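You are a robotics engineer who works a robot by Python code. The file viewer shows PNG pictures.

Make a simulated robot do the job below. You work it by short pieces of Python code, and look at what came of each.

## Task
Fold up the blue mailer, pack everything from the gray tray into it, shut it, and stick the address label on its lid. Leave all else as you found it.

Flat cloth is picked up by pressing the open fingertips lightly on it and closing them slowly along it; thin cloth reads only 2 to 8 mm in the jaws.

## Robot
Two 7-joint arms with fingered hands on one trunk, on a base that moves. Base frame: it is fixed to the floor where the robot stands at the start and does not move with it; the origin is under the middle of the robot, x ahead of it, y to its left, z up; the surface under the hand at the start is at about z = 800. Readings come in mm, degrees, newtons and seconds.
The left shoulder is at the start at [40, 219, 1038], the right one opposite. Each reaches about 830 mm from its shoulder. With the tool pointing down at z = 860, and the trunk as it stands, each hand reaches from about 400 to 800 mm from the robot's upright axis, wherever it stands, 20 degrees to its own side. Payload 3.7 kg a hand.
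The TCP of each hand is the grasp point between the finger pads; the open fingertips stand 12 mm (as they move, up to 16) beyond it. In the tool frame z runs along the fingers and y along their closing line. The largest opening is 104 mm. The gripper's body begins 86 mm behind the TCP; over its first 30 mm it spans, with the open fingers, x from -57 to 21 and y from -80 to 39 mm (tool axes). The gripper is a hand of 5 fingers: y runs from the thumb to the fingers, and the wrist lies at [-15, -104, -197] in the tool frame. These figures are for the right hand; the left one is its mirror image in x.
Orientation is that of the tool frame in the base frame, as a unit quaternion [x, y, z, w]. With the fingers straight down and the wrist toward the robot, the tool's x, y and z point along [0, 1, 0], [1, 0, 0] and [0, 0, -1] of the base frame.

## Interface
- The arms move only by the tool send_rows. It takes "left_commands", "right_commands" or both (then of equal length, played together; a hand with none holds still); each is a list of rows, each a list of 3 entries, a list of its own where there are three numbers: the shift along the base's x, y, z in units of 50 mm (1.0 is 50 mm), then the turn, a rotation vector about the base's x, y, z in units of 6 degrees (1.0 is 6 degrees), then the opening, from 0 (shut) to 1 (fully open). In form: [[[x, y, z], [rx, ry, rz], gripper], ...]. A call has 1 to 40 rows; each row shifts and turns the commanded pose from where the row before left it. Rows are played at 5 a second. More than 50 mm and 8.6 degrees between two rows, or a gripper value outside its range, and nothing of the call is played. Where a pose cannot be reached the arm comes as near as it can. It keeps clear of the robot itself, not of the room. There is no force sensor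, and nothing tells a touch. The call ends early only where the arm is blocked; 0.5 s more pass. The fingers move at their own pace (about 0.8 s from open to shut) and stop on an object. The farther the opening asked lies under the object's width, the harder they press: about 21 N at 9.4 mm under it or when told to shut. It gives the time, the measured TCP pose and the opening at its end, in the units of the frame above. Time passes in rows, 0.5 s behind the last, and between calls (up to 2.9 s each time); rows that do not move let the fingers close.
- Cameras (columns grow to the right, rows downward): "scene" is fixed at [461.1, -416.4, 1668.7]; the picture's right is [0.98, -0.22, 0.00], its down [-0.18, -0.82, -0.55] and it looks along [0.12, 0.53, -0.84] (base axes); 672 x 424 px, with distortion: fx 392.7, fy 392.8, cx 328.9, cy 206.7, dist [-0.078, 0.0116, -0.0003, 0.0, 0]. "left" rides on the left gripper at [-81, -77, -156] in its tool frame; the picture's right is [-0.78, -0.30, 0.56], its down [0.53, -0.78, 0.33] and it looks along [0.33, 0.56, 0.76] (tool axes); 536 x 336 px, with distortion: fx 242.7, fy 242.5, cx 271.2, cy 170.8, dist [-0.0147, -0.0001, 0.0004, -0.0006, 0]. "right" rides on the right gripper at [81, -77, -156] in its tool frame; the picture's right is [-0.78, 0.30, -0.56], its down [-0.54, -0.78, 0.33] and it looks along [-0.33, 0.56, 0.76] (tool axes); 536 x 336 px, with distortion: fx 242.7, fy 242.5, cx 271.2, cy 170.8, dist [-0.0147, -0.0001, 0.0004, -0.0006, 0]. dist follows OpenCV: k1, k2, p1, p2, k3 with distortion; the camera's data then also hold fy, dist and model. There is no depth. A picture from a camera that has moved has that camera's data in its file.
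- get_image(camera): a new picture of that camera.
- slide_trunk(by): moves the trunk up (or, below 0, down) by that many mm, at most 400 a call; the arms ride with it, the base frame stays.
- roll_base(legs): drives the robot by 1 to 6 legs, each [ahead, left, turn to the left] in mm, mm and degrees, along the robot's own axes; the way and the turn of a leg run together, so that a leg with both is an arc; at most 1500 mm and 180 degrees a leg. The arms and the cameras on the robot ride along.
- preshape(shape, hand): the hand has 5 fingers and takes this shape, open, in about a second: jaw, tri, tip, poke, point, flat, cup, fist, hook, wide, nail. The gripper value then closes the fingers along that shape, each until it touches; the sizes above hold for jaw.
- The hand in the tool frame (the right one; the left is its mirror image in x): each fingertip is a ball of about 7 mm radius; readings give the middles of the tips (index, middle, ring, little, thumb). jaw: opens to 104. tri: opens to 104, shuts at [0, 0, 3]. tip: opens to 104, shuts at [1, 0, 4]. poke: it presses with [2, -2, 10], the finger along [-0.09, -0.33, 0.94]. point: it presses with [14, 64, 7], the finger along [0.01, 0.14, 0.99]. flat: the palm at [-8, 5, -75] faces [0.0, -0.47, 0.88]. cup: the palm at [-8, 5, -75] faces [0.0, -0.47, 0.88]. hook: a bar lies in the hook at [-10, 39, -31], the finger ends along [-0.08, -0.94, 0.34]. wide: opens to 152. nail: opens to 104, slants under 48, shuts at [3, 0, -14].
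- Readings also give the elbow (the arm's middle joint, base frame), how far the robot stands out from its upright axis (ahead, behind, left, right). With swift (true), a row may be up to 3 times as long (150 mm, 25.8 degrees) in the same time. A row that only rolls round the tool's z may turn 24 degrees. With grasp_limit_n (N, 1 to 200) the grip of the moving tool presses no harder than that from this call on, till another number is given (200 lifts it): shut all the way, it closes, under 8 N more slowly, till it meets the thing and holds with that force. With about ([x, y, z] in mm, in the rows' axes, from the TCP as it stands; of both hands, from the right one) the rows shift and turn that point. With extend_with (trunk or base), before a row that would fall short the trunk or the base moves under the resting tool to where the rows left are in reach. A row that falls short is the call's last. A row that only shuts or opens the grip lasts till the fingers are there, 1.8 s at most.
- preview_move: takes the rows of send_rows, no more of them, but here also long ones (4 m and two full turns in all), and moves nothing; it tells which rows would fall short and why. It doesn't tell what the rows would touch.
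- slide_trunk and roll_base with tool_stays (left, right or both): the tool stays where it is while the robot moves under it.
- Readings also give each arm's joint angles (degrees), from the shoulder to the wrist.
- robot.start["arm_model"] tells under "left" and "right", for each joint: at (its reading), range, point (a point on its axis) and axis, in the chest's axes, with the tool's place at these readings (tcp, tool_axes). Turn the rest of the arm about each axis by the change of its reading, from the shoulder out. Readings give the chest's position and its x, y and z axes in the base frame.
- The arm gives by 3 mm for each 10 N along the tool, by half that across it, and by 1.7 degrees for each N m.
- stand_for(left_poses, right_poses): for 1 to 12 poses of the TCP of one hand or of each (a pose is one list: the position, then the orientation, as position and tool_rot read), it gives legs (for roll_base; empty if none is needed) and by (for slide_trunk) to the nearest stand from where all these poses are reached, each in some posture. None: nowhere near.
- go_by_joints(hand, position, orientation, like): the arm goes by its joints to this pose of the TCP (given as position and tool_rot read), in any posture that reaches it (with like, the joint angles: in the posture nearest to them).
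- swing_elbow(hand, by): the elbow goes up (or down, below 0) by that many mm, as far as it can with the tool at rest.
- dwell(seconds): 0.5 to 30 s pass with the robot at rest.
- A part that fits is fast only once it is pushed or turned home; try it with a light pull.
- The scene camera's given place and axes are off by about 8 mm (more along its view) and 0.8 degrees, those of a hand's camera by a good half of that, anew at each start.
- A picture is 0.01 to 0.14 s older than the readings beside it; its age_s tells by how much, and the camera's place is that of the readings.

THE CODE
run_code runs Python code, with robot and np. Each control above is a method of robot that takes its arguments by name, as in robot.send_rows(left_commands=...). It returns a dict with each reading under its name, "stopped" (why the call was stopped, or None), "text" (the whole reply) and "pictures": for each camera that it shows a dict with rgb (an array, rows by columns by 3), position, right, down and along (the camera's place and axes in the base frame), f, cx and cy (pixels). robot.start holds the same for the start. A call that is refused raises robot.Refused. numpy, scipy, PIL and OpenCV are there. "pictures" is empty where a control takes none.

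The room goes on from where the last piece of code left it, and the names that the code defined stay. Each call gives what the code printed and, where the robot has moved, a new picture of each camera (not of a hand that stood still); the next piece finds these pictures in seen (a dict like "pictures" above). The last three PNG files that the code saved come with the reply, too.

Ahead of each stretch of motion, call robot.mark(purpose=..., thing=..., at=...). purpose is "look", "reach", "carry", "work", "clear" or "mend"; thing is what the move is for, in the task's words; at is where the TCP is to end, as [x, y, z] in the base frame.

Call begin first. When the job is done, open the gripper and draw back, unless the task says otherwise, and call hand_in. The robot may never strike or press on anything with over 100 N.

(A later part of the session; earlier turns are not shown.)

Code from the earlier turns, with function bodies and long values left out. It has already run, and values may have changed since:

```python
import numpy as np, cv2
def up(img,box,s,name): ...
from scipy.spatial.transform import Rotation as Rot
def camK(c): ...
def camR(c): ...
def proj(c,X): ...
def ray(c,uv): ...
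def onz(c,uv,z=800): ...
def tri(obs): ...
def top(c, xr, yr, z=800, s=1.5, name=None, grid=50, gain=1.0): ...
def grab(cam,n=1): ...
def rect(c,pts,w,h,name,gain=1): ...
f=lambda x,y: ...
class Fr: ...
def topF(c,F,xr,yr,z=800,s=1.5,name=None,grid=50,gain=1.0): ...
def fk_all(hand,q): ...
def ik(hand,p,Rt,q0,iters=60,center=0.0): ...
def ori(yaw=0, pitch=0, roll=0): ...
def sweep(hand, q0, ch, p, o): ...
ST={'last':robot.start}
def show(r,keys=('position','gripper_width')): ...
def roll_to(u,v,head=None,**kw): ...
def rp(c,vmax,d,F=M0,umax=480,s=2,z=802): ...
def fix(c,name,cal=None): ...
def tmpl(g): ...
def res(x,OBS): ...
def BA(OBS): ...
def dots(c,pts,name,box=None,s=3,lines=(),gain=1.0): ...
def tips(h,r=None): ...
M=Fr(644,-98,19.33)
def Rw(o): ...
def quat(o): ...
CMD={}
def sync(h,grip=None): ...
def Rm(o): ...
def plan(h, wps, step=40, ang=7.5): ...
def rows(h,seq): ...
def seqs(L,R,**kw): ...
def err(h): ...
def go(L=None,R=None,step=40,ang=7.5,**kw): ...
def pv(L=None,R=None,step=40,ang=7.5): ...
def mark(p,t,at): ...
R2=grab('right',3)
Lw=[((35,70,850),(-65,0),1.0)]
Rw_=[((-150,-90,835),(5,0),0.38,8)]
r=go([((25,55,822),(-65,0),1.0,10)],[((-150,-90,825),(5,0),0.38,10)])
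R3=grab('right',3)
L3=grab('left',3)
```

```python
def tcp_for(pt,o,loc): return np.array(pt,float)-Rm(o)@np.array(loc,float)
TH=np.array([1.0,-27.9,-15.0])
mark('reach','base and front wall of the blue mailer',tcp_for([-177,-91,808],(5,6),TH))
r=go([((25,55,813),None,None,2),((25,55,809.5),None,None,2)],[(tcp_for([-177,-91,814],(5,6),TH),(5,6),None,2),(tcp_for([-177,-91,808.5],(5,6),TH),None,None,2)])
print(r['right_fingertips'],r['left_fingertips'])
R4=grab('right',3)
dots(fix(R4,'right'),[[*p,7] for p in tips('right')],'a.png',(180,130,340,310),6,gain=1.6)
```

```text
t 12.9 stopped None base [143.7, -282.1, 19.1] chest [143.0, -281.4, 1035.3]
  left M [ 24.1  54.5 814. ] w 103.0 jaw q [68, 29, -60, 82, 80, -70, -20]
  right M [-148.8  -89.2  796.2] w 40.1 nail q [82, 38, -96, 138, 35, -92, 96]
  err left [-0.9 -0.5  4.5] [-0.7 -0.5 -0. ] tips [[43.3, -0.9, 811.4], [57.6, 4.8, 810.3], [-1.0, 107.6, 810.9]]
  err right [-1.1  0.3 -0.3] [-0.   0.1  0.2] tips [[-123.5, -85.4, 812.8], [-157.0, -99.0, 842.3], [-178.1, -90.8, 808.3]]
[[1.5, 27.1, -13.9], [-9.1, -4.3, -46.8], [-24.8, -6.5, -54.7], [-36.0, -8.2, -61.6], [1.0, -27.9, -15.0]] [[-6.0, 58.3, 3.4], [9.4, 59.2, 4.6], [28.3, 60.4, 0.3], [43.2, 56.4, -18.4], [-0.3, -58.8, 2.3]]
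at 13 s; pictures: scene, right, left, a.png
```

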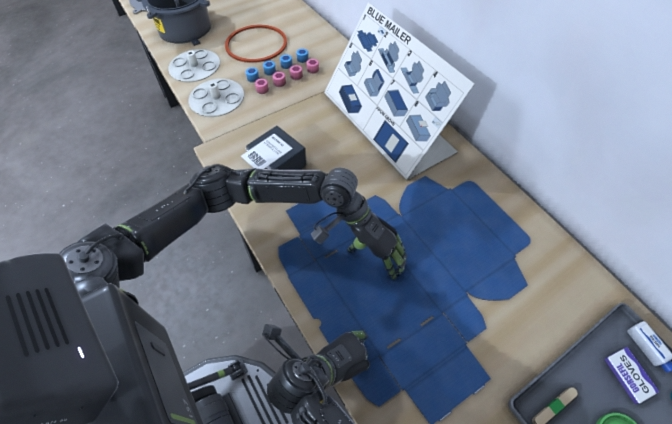

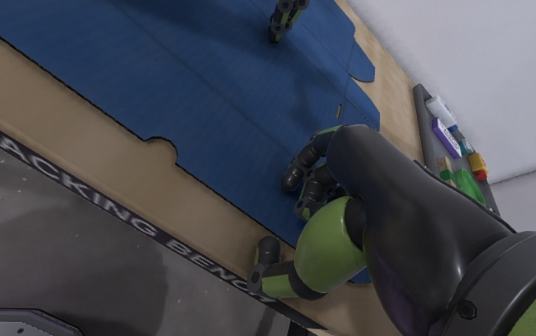

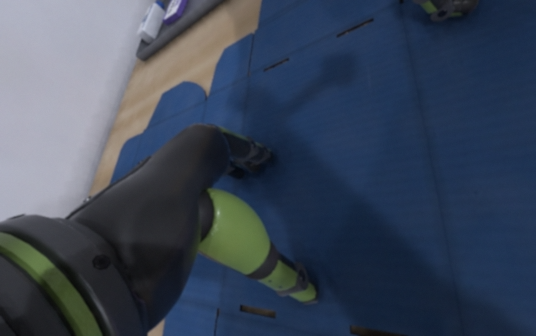

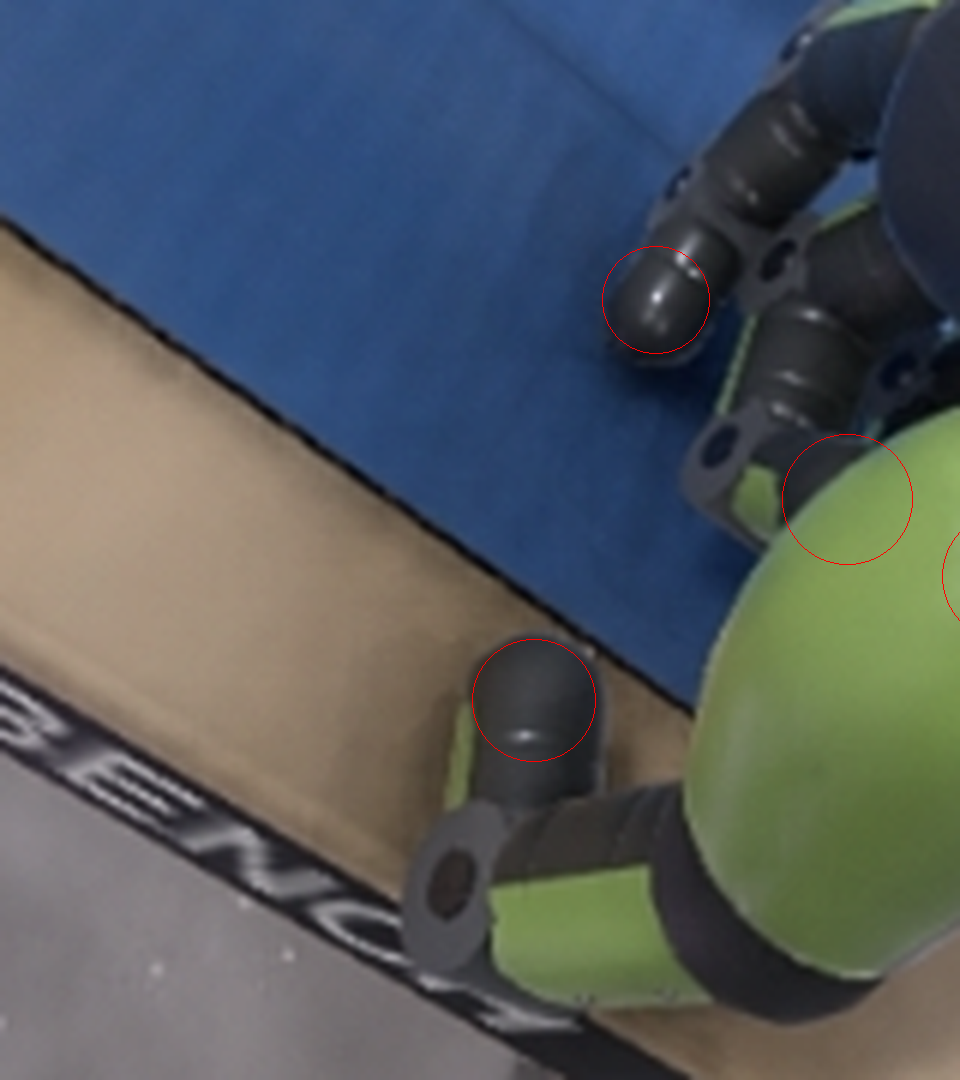

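```python
mark('work','front wall of the blue mailer',tcp_for([-162,-91,807.5],(5,8),TH))
r=go(None,[(tcp_for([-175,-91,807],(5,6),TH),None,None,1),(tcp_for([-162,-91,807],(5,8),TH),(5,8),None,4)])
print(r['right_fingertips'],r['left_fingertips'])
R4=grab('right',3)
dots(fix(R4,'right'),[[*p,7] for p in tips('right')],'a.png',(180,130,340,310),6,gain=1.6)
```

```text
t 14.4 stopped None base [143.7, -282.1, 19.1] chest [143.2, -281.4, 1035.3]
  left M [ 25.3  53.4 812.7] w 103.9 jaw q [68, 28, -60, 82, 80, -70, -20]
  right M [-133.1  -90.1  797.5] w 39.8 nail q [82, 38, -96, 137, 33, -91, 95]
  err right [-0.8 -0.7  1.5] [ 0.1  0.  -0.2] tips [[-108.4, -86.6, 815.0], [-143.1, -100.2, 843.2], [-163.4, -90.9, 808.1]]
[[1.5, 27.1, -13.9], [-9.1, -4.3, -46.8], [-24.8, -6.5, -54.7], [-36.0, -8.2, -61.6], [1.8, -28.5, -14.7]] [[-6.0, 58.3, 3.4], [13.0, 61.6, 3.6], [28.3, 60.4, 0.3], [43.2, 56.4, -18.4], [-0.1, -60.9, 1.7]]
at 14 s; pictures: scene, right, a.png
```

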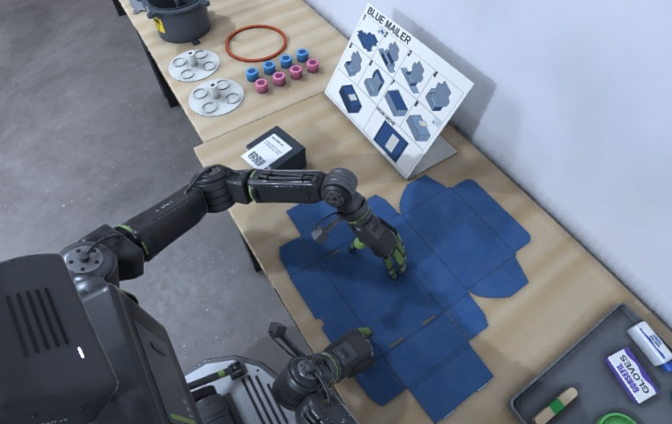

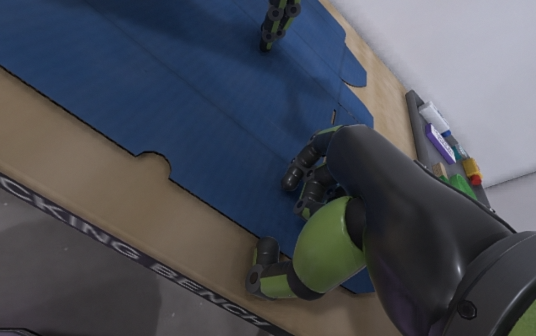

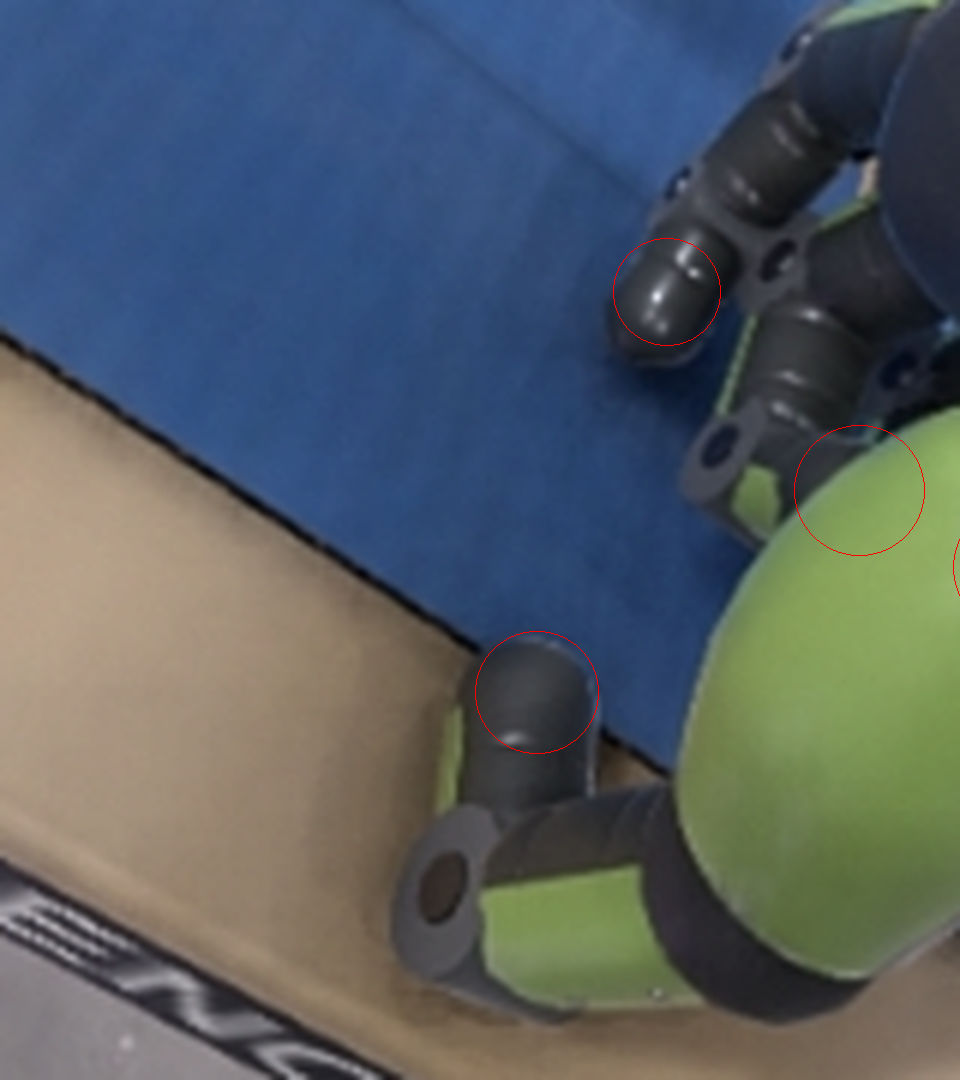

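```python
topF(fix(R4,'right'),M,(-220,200),(-250,150),z=802.5,s=3,name='b.png',gain=1.7)
mark('work','front wall of the blue mailer',tcp_for([-157,-91,822],(5,14),TH))
r=go(None,[(tcp_for([-160.5,-91,812],(5,9),TH),(5,9),None,2),(tcp_for([-157,-91,822],(5,14),TH),(5,14),None,3)])
print(r['right_fingertips'],r['left_fingertips'])
R5=grab('right',3)
dots(fix(R5,'right'),[[*p,7] for p in tips('right')],'a.png',(180,130,340,310),6,gain=1.6)
```

```text
t 15.9 stopped None base [143.7, -282.1, 19.1] chest [144.9, -281.7, 1038.0]
  left M [ 26.2  53.8 812.7] w 103.9 jaw q [68, 29, -60, 82, 80, -69, -20]
  right M [-126.1  -89.5  813.5] w 39.7 nail q [83, 38, -97, 139, 27, -93, 97]
  err right [ 0.2 -0.2 -0.7] [ 0.1  0.1 -0.1] tips [[-103.4, -86.1, 833.5], [-140.7, -100.0, 857.9], [-155.3, -91.2, 821.3]]
[[1.5, 27.1, -13.9], [-9.1, -4.3, -46.8], [-24.8, -6.5, -54.7], [-36.0, -8.2, -61.6], [0.8, -26.5, -14.6]] [[-6.0, 58.3, 3.4], [11.2, 58.5, 4.2], [28.3, 60.4, 0.3], [43.2, 56.4, -18.4], [-0.1, -60.9, 1.7]]
at 16 s; pictures: scene, right, b.png, a.png
```

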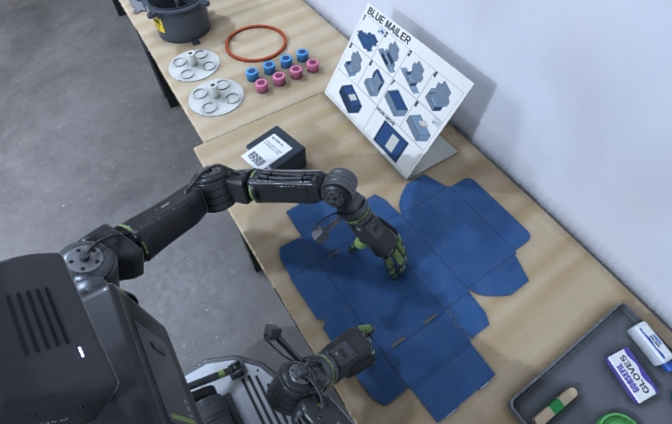

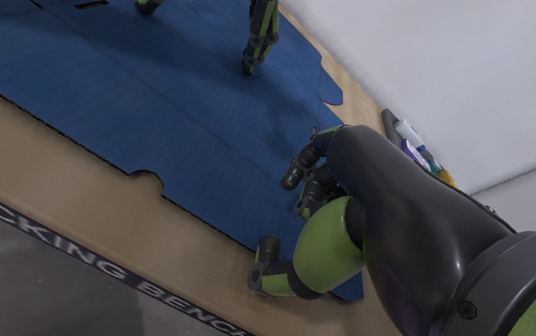

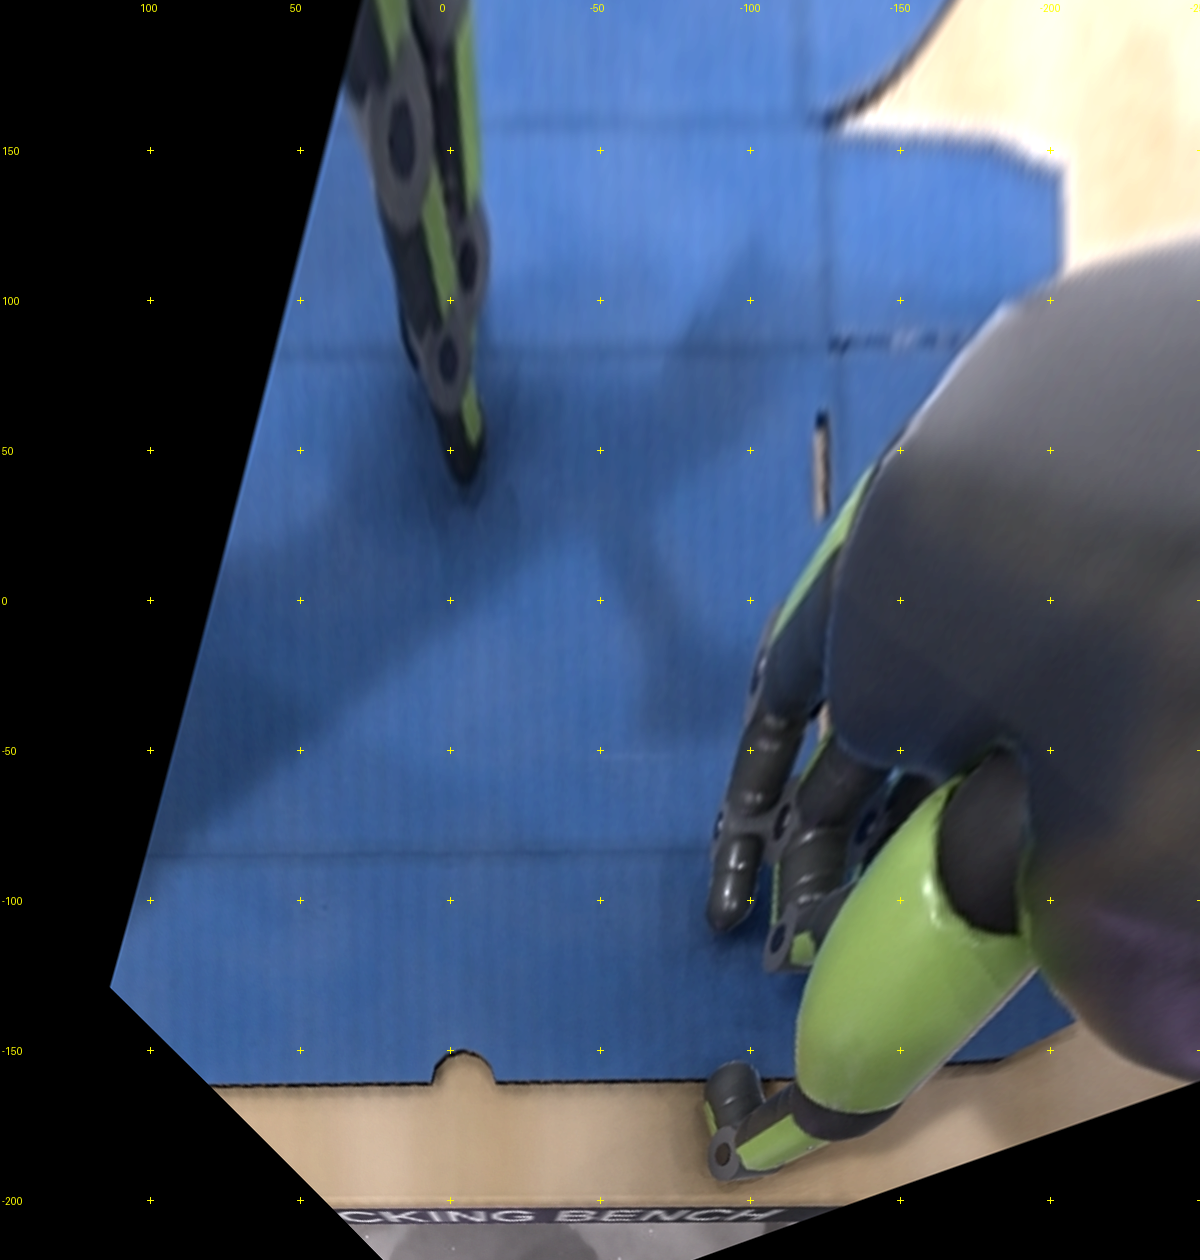

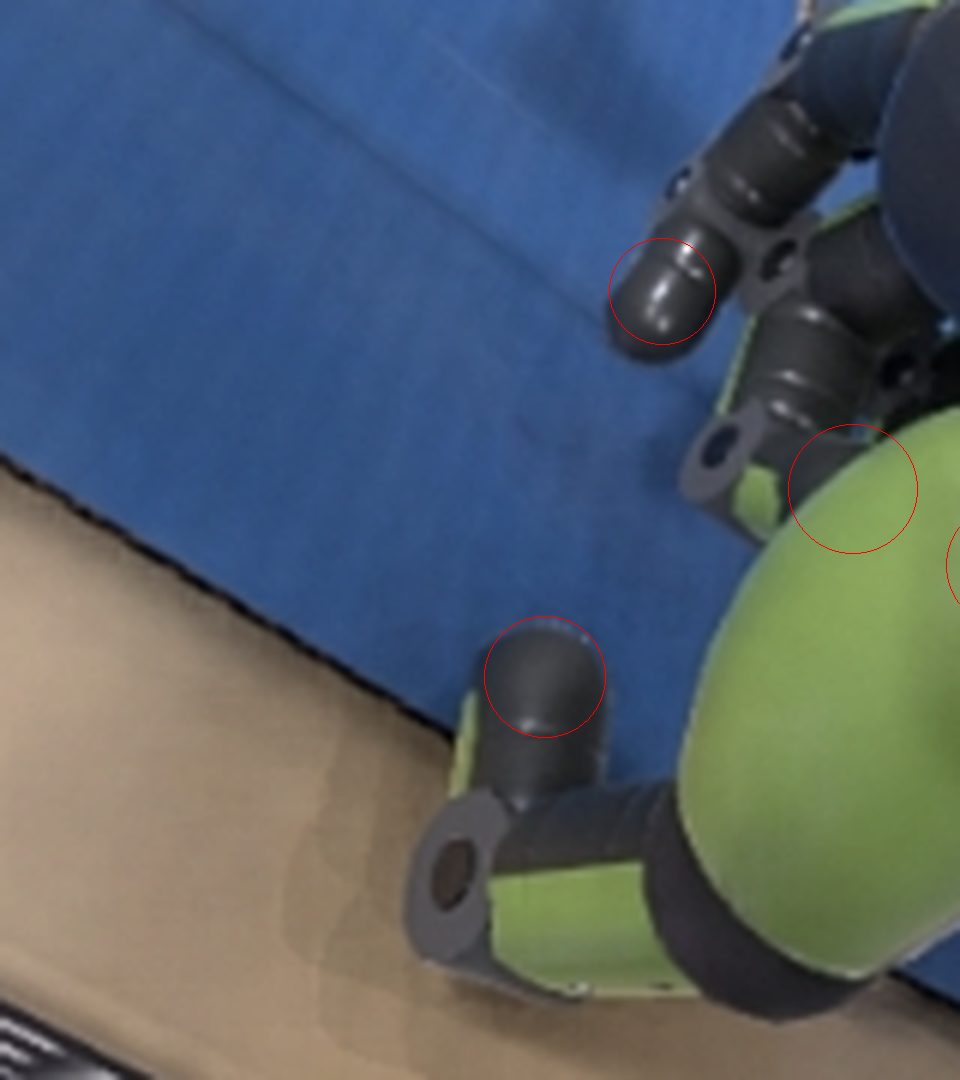

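```python
def chest():
    r=ST['last']; return M.l(r['chest position']), M.R.T@np.array(r['chest axes']).T
def reach(h,poses,ch=None,q=None,verbose=True):
    c0,C=chest(); 
    if ch is not None: c0=np.array(ch,float); C=np.eye(3)
    q=np.array(ST['last'][h+'_joint angles']) if q is None else np.array(q,float); out=[]
    for p,o in poses:
        x0,R0_,_,_=fk_all(h,q); pt=C.T@(np.array(p,float)-c0); Rt=C.T@Rm(o)
        rv=Rot.from_matrix(Rt@R0_.T).as_rotvec()
        for s in np.linspace(0.25,1,4):
            q,e,er,pts=ik(h,x0+(pt-x0)*s,Rot.from_rotvec(rv*s).as_matrix()@R0_,q,center=0.02,iters=25)
        out.append((q,e,er,pts@C.T+c0))
        if verbose: print(h,np.round(p).astype(int).tolist(),o if len(np.shape(o))==1 else '',q.round().astype(int).tolist(),'ERR' if e>2 or er>1 else 'ok',round(e),round(er),'elb',(C@pts[3]+c0).round().astype(int).tolist(),'wr',(C@pts[5]+c0).round().astype(int).tolist())
    return out
for ch in ([-535,0,1037],[-535,0,1120],[-580,0,1037]):
    print(ch)
    reach('right',[(tcp_for([-145,-90,785],o,TH),o) for o in [(5,30),(25,30),(25,45),(35,45)]]+[((110,-215,810),(60,20)),((110,-215,810),(90,20)),((110,-215,810),(45,-20)),((140,-100,830),(0,-20)),((140,-100,830),(20,-30))],ch)
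```

```text
[-535, 0, 1037]
right [-113, -88, 786] (5, 30) [61, 41, -95, 138, -10, -93, 91] ok 0 0 elb [-276, -412, 912] wr [-300, -120, 905]
right [-116, -78, 786] (25, 30) [52, 53, -84, 138, -6, -62, 76] ok 0 0 elb [-330, -460, 912] wr [-281, -171, 905]
right [-117, -78, 794] (25, 45) [31, 54, -72, 136, -34, -52, 82] ok 0 0 elb [-386, -464, 866] wr [-304, -182, 860]
right [-120, -73, 794] (35, 45) [27, 57, -65, 134, -29, -35, 79] ok 0 0 elb [-402, -477, 876] wr [-286, -208, 860]
right [110, -215, 810] (60, 20) [101, 34, -137, 54, 12, 46, 85] ok 0 0 elb [-229, -387, 1076] wr [40, -366, 960]
right [110, -215, 810] (90, 20) [83, 16, -114, 4, -8, 95, 76] ERR 31 2 elb [-189, -291, 995] wr [91, -372, 963]
right [110, -215, 810] (45, -20) [90, 4, -111, 4, -57, 78, 133] ERR 10 1 elb [-179, -226, 1031] wr [114, -248, 1031]
right [140, -100, 830] (0, -20) [92, -3, -145, 4, -27, 71, 170] ERR 35 15 elb [-180, -193, 1032] wr [113, -178, 1042]
right [140, -100, 830] (20, -30) [93, -8, -145, 4, -33, 78, 170] ERR 30 4 elb [-183, -164, 1038] wr [107, -121, 1052]
[-535, 0, 1120]
right [-113, -88, 786] (5, 30) [49, 40, -97, 127, -23, -85, 94] ok 0 0 elb [-306, -410, 951] wr [-300, -120, 905]
right [-116, -78, 786] (25, 30) [40, 50, -85, 127, -22, -53, 82] ok 0 0 elb [-354, -451, 955] wr [-281, -171, 905]
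right [-117, -78, 794] (25, 45) [19, 49, -70, 123, -52, -44, 92] ok 0 0 elb [-417, -448, 913] wr [-304, -182, 860]
right [-120, -73, 794] (35, 45) [15, 51, -61, 121, -52, -27, 93] ok 0 0 elb [-432, -456, 918] wr [-286, -208, 860]
right [110, -215, 810] (60, 20) [78, 36, -104, 45, -18, 47, 92] ok 0 0 elb [-234, -390, 1062] wr [40, -366, 960]
right [110, -215, 810] (90, 20) [76, 23, -95, 19, -26, 83, 74] ERR 46 3 elb [-206, -327, 1047] wr [75, -368, 972]
right [110, -215, 810] (45, -20) [86, 15, -112, 27, -61, 63, 142] ok 0 0 elb [-186, -283, 1092] wr [99, -247, 1031]
right [140, -100, 830] (0, -20) [84, -3, -145, 4, -26, 62, 170] ERR 32 15 elb [-183, -194, 1072] wr [108, -179, 1041]
right [140, -100, 830] (20, -30) [86, -8, -145, 4, -35, 71, 170] ERR 33 5 elb [-186, -164, 1081] wr [103, -122, 1057]
[-580, 0, 1037]
right [-113, -88, 786] (5, 30) [63, 41, -92, 130, -5, -85, 90] ok 0 0 elb [-316, -412, 923] wr [-300, -120, 905]
right [-116, -78, 786] (25, 30) [56, 51, -82, 130, -1, -56, 74] ok 0 0 elb [-361, -453, 919] wr [-281, -171, 905]
right [-117, -78, 794] (25, 45) [35, 51, -69, 129, -28, -47, 81] ok 0 0 elb [-413, -455, 866] wr [-304, -182, 860]
right [-120, -73, 794] (35, 45) [32, 54, -63, 126, -22, -30, 76] ok 0 0 elb [-426, -466, 872] wr [-286, -208, 860]
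right [110, -215, 810] (60, 20) [90, 23, -130, 25, 8, 60, 91] ok 0 0 elb [-244, -331, 1025] wr [40, -366, 960]
right [110, -215, 810] (90, 20) [84, 15, -120, 4, -1, 93, 76] ERR 67 4 elb [-233, -286, 995] wr [49, -363, 966]
right [110, -215, 810] (45, -20) [93, 11, -119, 19, -49, 70, 138] ERR 29 2 elb [-226, -261, 1047] wr [66, -247, 1028]
right [140, -100, 830] (0, -20) [95, -1, -121, 19, -63, 67, 170] ERR 51 28 elb [-225, -197, 1056] wr [60, -127, 1044]
right [140, -100, 830] (20, -30) [95, 0, -114, 19, -62, 76, 170] ERR 83 9 elb [-225, -200, 1055] wr [60, -128, 1046]
at 16 s; pictures: none, as the robot has not moved
```

```python
mark('carry','blue mailer blank, its front over the table edge',[25-160,54,812])
r=robot.roll_base(legs=[[-160,0,0]]);show(r);print(r['text'][:400])
S6=grab('scene',2);R6=grab('right',2);L6=grab('left',2)
topF(fix(S6,'scene'),M,(-400,320),(-340,340),z=802.5,s=1.6,name='a.png',gain=1.4)
topF(fix(R6,'right'),M,(-380,40),(-250,150),z=802.5,s=3,name='b.png',gain=1.7)
```

```text
t 17.9 stopped None base [-11.5, -332.8, 19.0] chest [-12.3, -335.6, 1037.8]
  left M [-140.3   54.2  813.7] w 103.5 jaw q [68, 29, -60, 82, 80, -69, -21]
  right M [-290.4  -88.8  813.4] w 39.7 nail q [83, 38, -97, 139, 27, -93, 97]
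time_s: 17.9
left_position: [493.7, -93.3, 813.7]
left_tool_rot: [0.927, 0.375, 0.005, 0.009]
left_gripper_width: 103.5
left_shape: jaw
left_fingertips: [[-6.0, 58.3, 3.4], [10.6, 58.1, 3.9], [28.3, 60.4, 0.3], [43.2, 56.4, -18.4], [-0.1, -60.9, 1.7]]
left_joint angles: [68.0, 28.6, -59.6, 81.9, 80.2, -69.4, -20.6]
left_elbow: [163.7, 101.5, 941.0]
right_position: [399.4, -277.9, 813.4]
right_tool
at 18 s; pictures: scene, right, left, a.png, b.png
```

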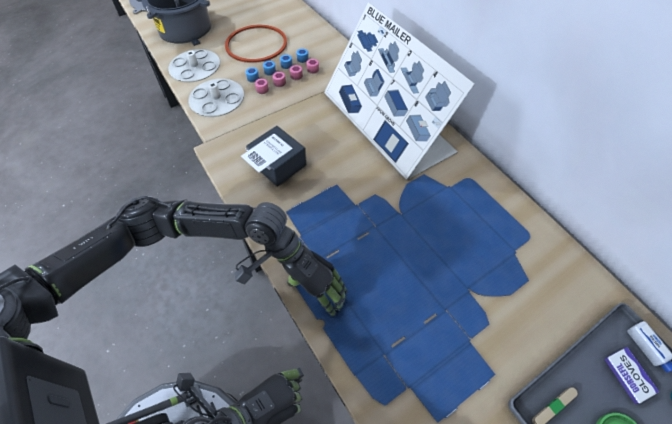

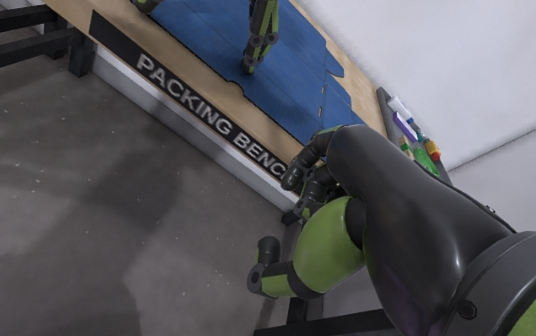

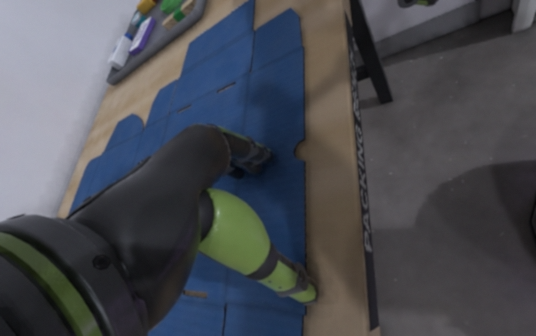

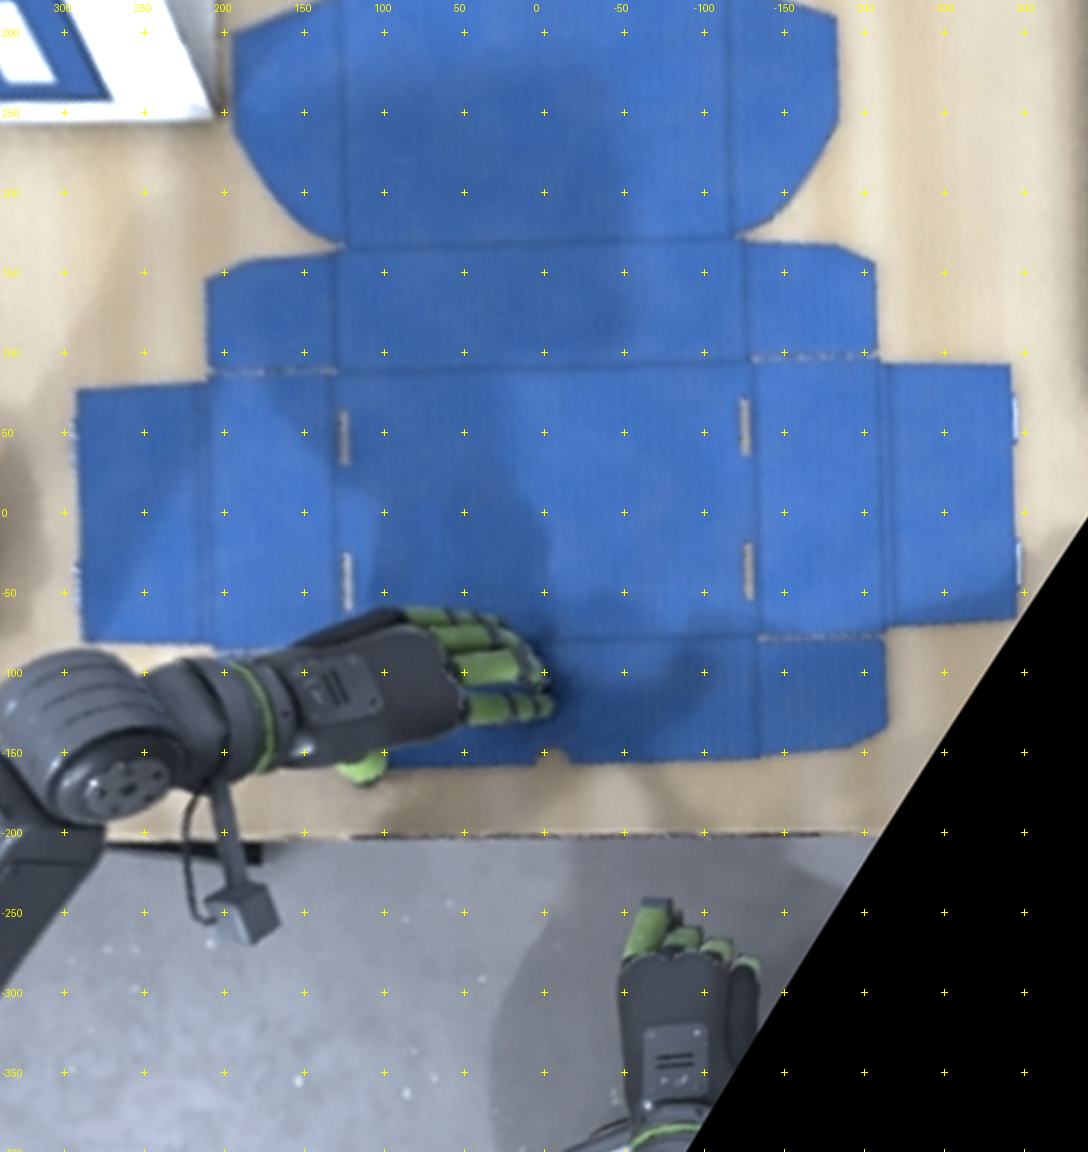

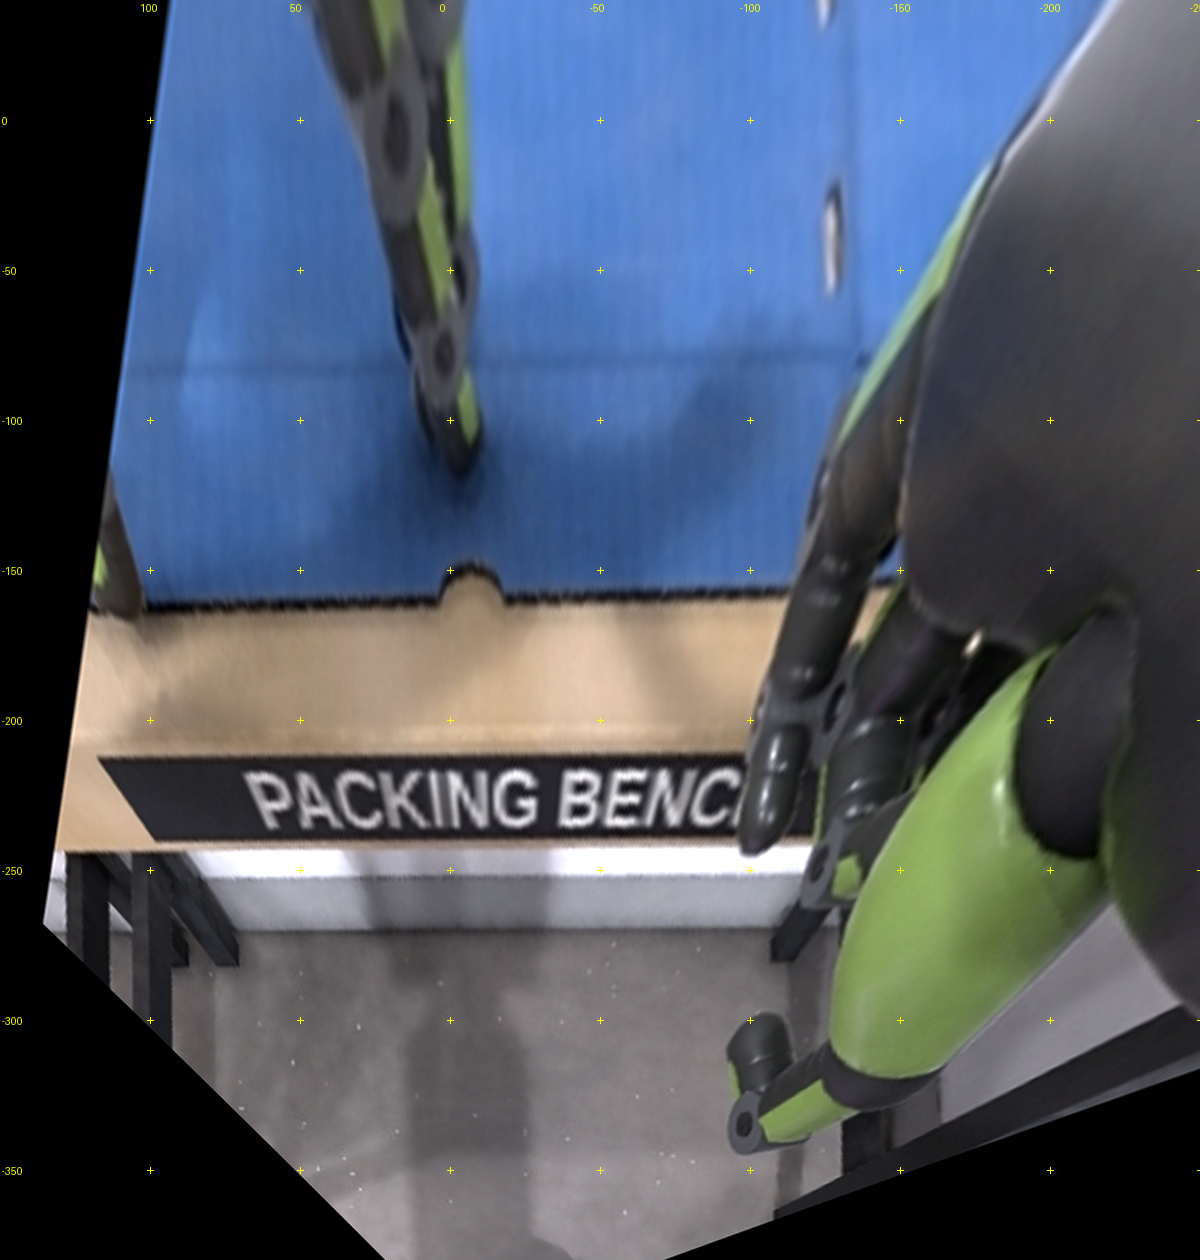

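```python
for h in CMD: CMD[h][0]=CMD[h][0]+[-164.5,0.5,0]
print(err('left'),err('right'))
MI=np.array([11.2,59.2,4.0]);IR=np.array([0.2,58.8,2.1])
pl=tcp_for([98,255,808.8],(0,-2),MI); pr=tcp_for([112,-255,808.8],(0,-3),IR)
Lw=[((-135,60,840),None,None,2),(pl+[-20,-10,30],(0,-2),None,9),(pl+[0,0,8],None,None,2),(pl,None,None,2)]
Rw_=[((-270,-100,845),(5,10),0.5,2),(pr+[-20,0,30],(0,-3),1.0,9),(pr+[0,0,8],None,None,2),(pr,None,None,2)]
pv(Lw,Rw_)
```

```text
(array([-0.8, -1.3,  4.2]), array([-1. , -0.6, -0.3])) (array([ 0.5,  0. , -0.8]), array([ 0.1,  0.1, -0.1]))
15 right hand would fall short: row 13 (row 13: the arm is stretched; short by 14.0 mm and 0.0 degrees; no clear posture reaches the last pose from here; it does with the base 100.0 mm ahead and 0.0 to the left; it does with the tool turned by [10.0, -28.0, 0.0] degrees about the base axes; with extend_with the robot looks for a place from which the rows are in reach)
left fingertips at the last pose, as now bent (base frame): [[657.0, 156.0, 814.0], [652.0, 172.0, 813.0], [648.0, 189.0, 817.0], [641.0, 202.0, 836.0], [544.0, 123.0, 817.0]]
right fingertips at the last pose, as now bent (base frame): [[805.0, -311.0, 826.0], [781.0, -330.0, 861.0], [783.0, -346.0, 869.0], [786.0, -356.0, 876.0], [753.0, -329.0, 830.0]]
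at 18 s; pictures: scene
```

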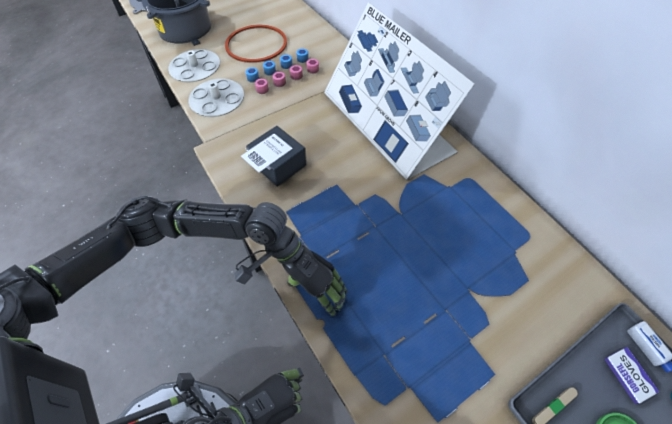

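```python
mark('reach','rear edges of the side flaps of the blue mailer',pr)
r=go([((-135,60,840),None,None,1),(pl+[-30,0,25],(0,-2),None,9)],[((-270,-100,845),(5,10),0.5,1),(pr+[-30,0,25],(0,-3),1.0,9)])
def roll(leg,**kw):
    r0=ST['last']; r=robot.roll_base(legs=[leg],**kw); show(r)
    a=Fr(*r0['robot x, y, heading']); b=Fr(*r['robot x, y, heading'])
    stays=kw.get('tool_stays')
    for h in CMD:
        if stays in (h,'both'): continue
        CMD[h][0]=M.l(b.w(a.l(M.w(CMD[h][0])))); CMD[h][1]=M.R.T@b.R@a.R.T@M.R@CMD[h][1]
    print('robot M',M.l(b.o).round(1),round(b.a-M.a,1),err('left'),err('right'))
    return r
r=roll([30,0,0])
r=go([(pl+[0,0,6],None,None,1),(pl,None,None,2)],[(pr+[0,0,6],None,None,1),(pr,None,None,2)])
```

```text
t 21.0 stopped None base [-11.5, -332.9, 19.0] chest [-10.7, -334.9, 1040.1]
  left M [  7.4 242.1 843.5] w 103.8 jaw q [78, 28, -59, 54, 53, -69, 22]
  right M [  24.4 -253.   838.3] w 101.9 nail q [88, 23, -83, 39, 74, -60, 19]
  err left [-1.6 -1.7  3.6] [ 0.1 -0.9 -0.1] tips [[65.6, 236.0, 839.0], [66.4, 252.7, 839.0], [-51.8, 241.8, 842.0]]
  err right [ 1.   2.2 -0.7] [ 0.1  0.2 -0.1] tips [[81.8, -252.0, 832.1], [22.7, -262.2, 885.2], [-34.3, -253.3, 839.1]]
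t 22.5 stopped None base [16.5, -326.5, 19.0] chest [20.2, -323.3, 1040.4]
  left M [ 38.8 242.2 843.6] w 103.8 jaw q [78, 28, -59, 54, 53, -69, 22]
  right M [  55.4 -255.4  837.6] w 101.9 nail q [88, 23, -83, 39, 74, -60, 19]
robot M [-667.8   -7.9    0. ] -0.3 (array([1.2, 1.7, 3.7]), array([ 0.1, -0.9, -0.1])) (array([ 3.4,  3. , -1.4]), array([ 0.1,  0.2, -0.1]))
t 24.2 stopped None base [16.5, -326.5, 19.0] chest [19.8, -323.2, 1040.4]
  left M [ 40.  244.5 818.4] w 103.8 jaw q [75, 28, -59, 53, 52, -66, 22]
  right M [  55.2 -252.1  814.4] w 101.9 nail q [86, 22, -83, 39, 73, -58, 19]
  err left [1.  0.7 3.5] [ 0.1 -0.9 -0.1] tips [[98.2, 238.3, 813.9], [99.0, 255.0, 813.9], [-19.2, 244.2, 816.9]]
  err right [1.8 3.1 0.4] [0.1 0.  0. ] tips [[112.5, -250.9, 808.4], [53.4, -261.3, 861.3], [-3.6, -252.5, 815.0]]
at 24 s; pictures: scene, right, left
```

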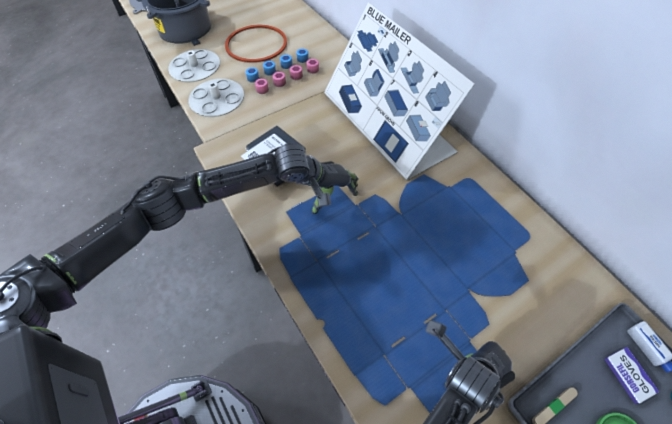

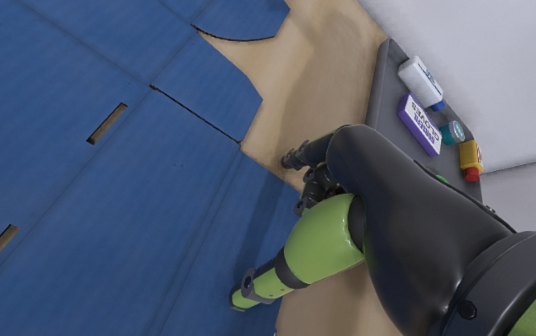

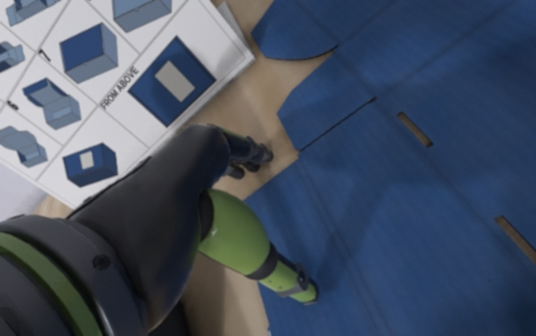

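```python
sync('left');sync('right');CMD['right'][0][2]-=0.6
pl1=tcp_for([90,255,808.3],(0,-3),MI); pr1=tcp_for([103,-252,808.0],(0,-3),IR)
pl2=tcp_for([-75,255,808.3],(0,-3),MI); pr2=tcp_for([-75,-252,808.0],(0,-3),IR)
mark('carry','blue mailer blank, its front over the table edge',pr2)
r=go([(pl1,(0,-3),None,2),(pl1+(pl2-pl1)*.12,None,None,2),(pl1+(pl2-pl1)*.92,None,None,8),(pl2,None,None,2)],[(pr1,(0,-3),None,2),(pr1+(pr2-pr1)*.12,None,None,2),(pr1+(pr2-pr1)*.92,None,None,8),(pr2,None,None,2)])
S6=grab('scene',2);R6=grab('right',2);L6=grab('left',2)
topF(fix(S6,'scene'),M,(-400,320),(-340,340),z=802.5,s=1.6,name='a.png',gain=1.4)
topF(fix(R6,'right'),M,(-300,100),(-320,80),z=802.5,s=3,name='b.png',gain=1.7)
topF(fix(L6,'left'),M,(-300,100),(-80,320),z=802.5,s=3,name='c.png',gain=1.7)
```

```text
t 27.5 stopped None base [16.5, -326.5, 19.0] chest [17.8, -324.8, 1044.1]
  left M [-133.8  241.8  816.8] w 103.8 jaw q [62, 53, -58, 106, 52, -79, 47]
  right M [-133.1 -253.7  814.6] w 103.6 nail q [83, 55, -86, 105, 58, -68, 55]
  err left [ 0.1 -2.   1.4] [ 0.  -0.3 -0.1] tips [[-75.7, 235.7, 810.6], [-73.8, 251.8, 810.6], [-193.0, 241.5, 817.0]]
  err right [ 0.5 -1.5  1.4] [ 0.1 -0.1 -0.1] tips [[-75.2, -253.9, 809.7], [-135.1, -262.9, 861.5], [-193.7, -253.2, 815.4]]
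at 27 s; pictures: scene, right, left, a.png, b.png, c.png
```

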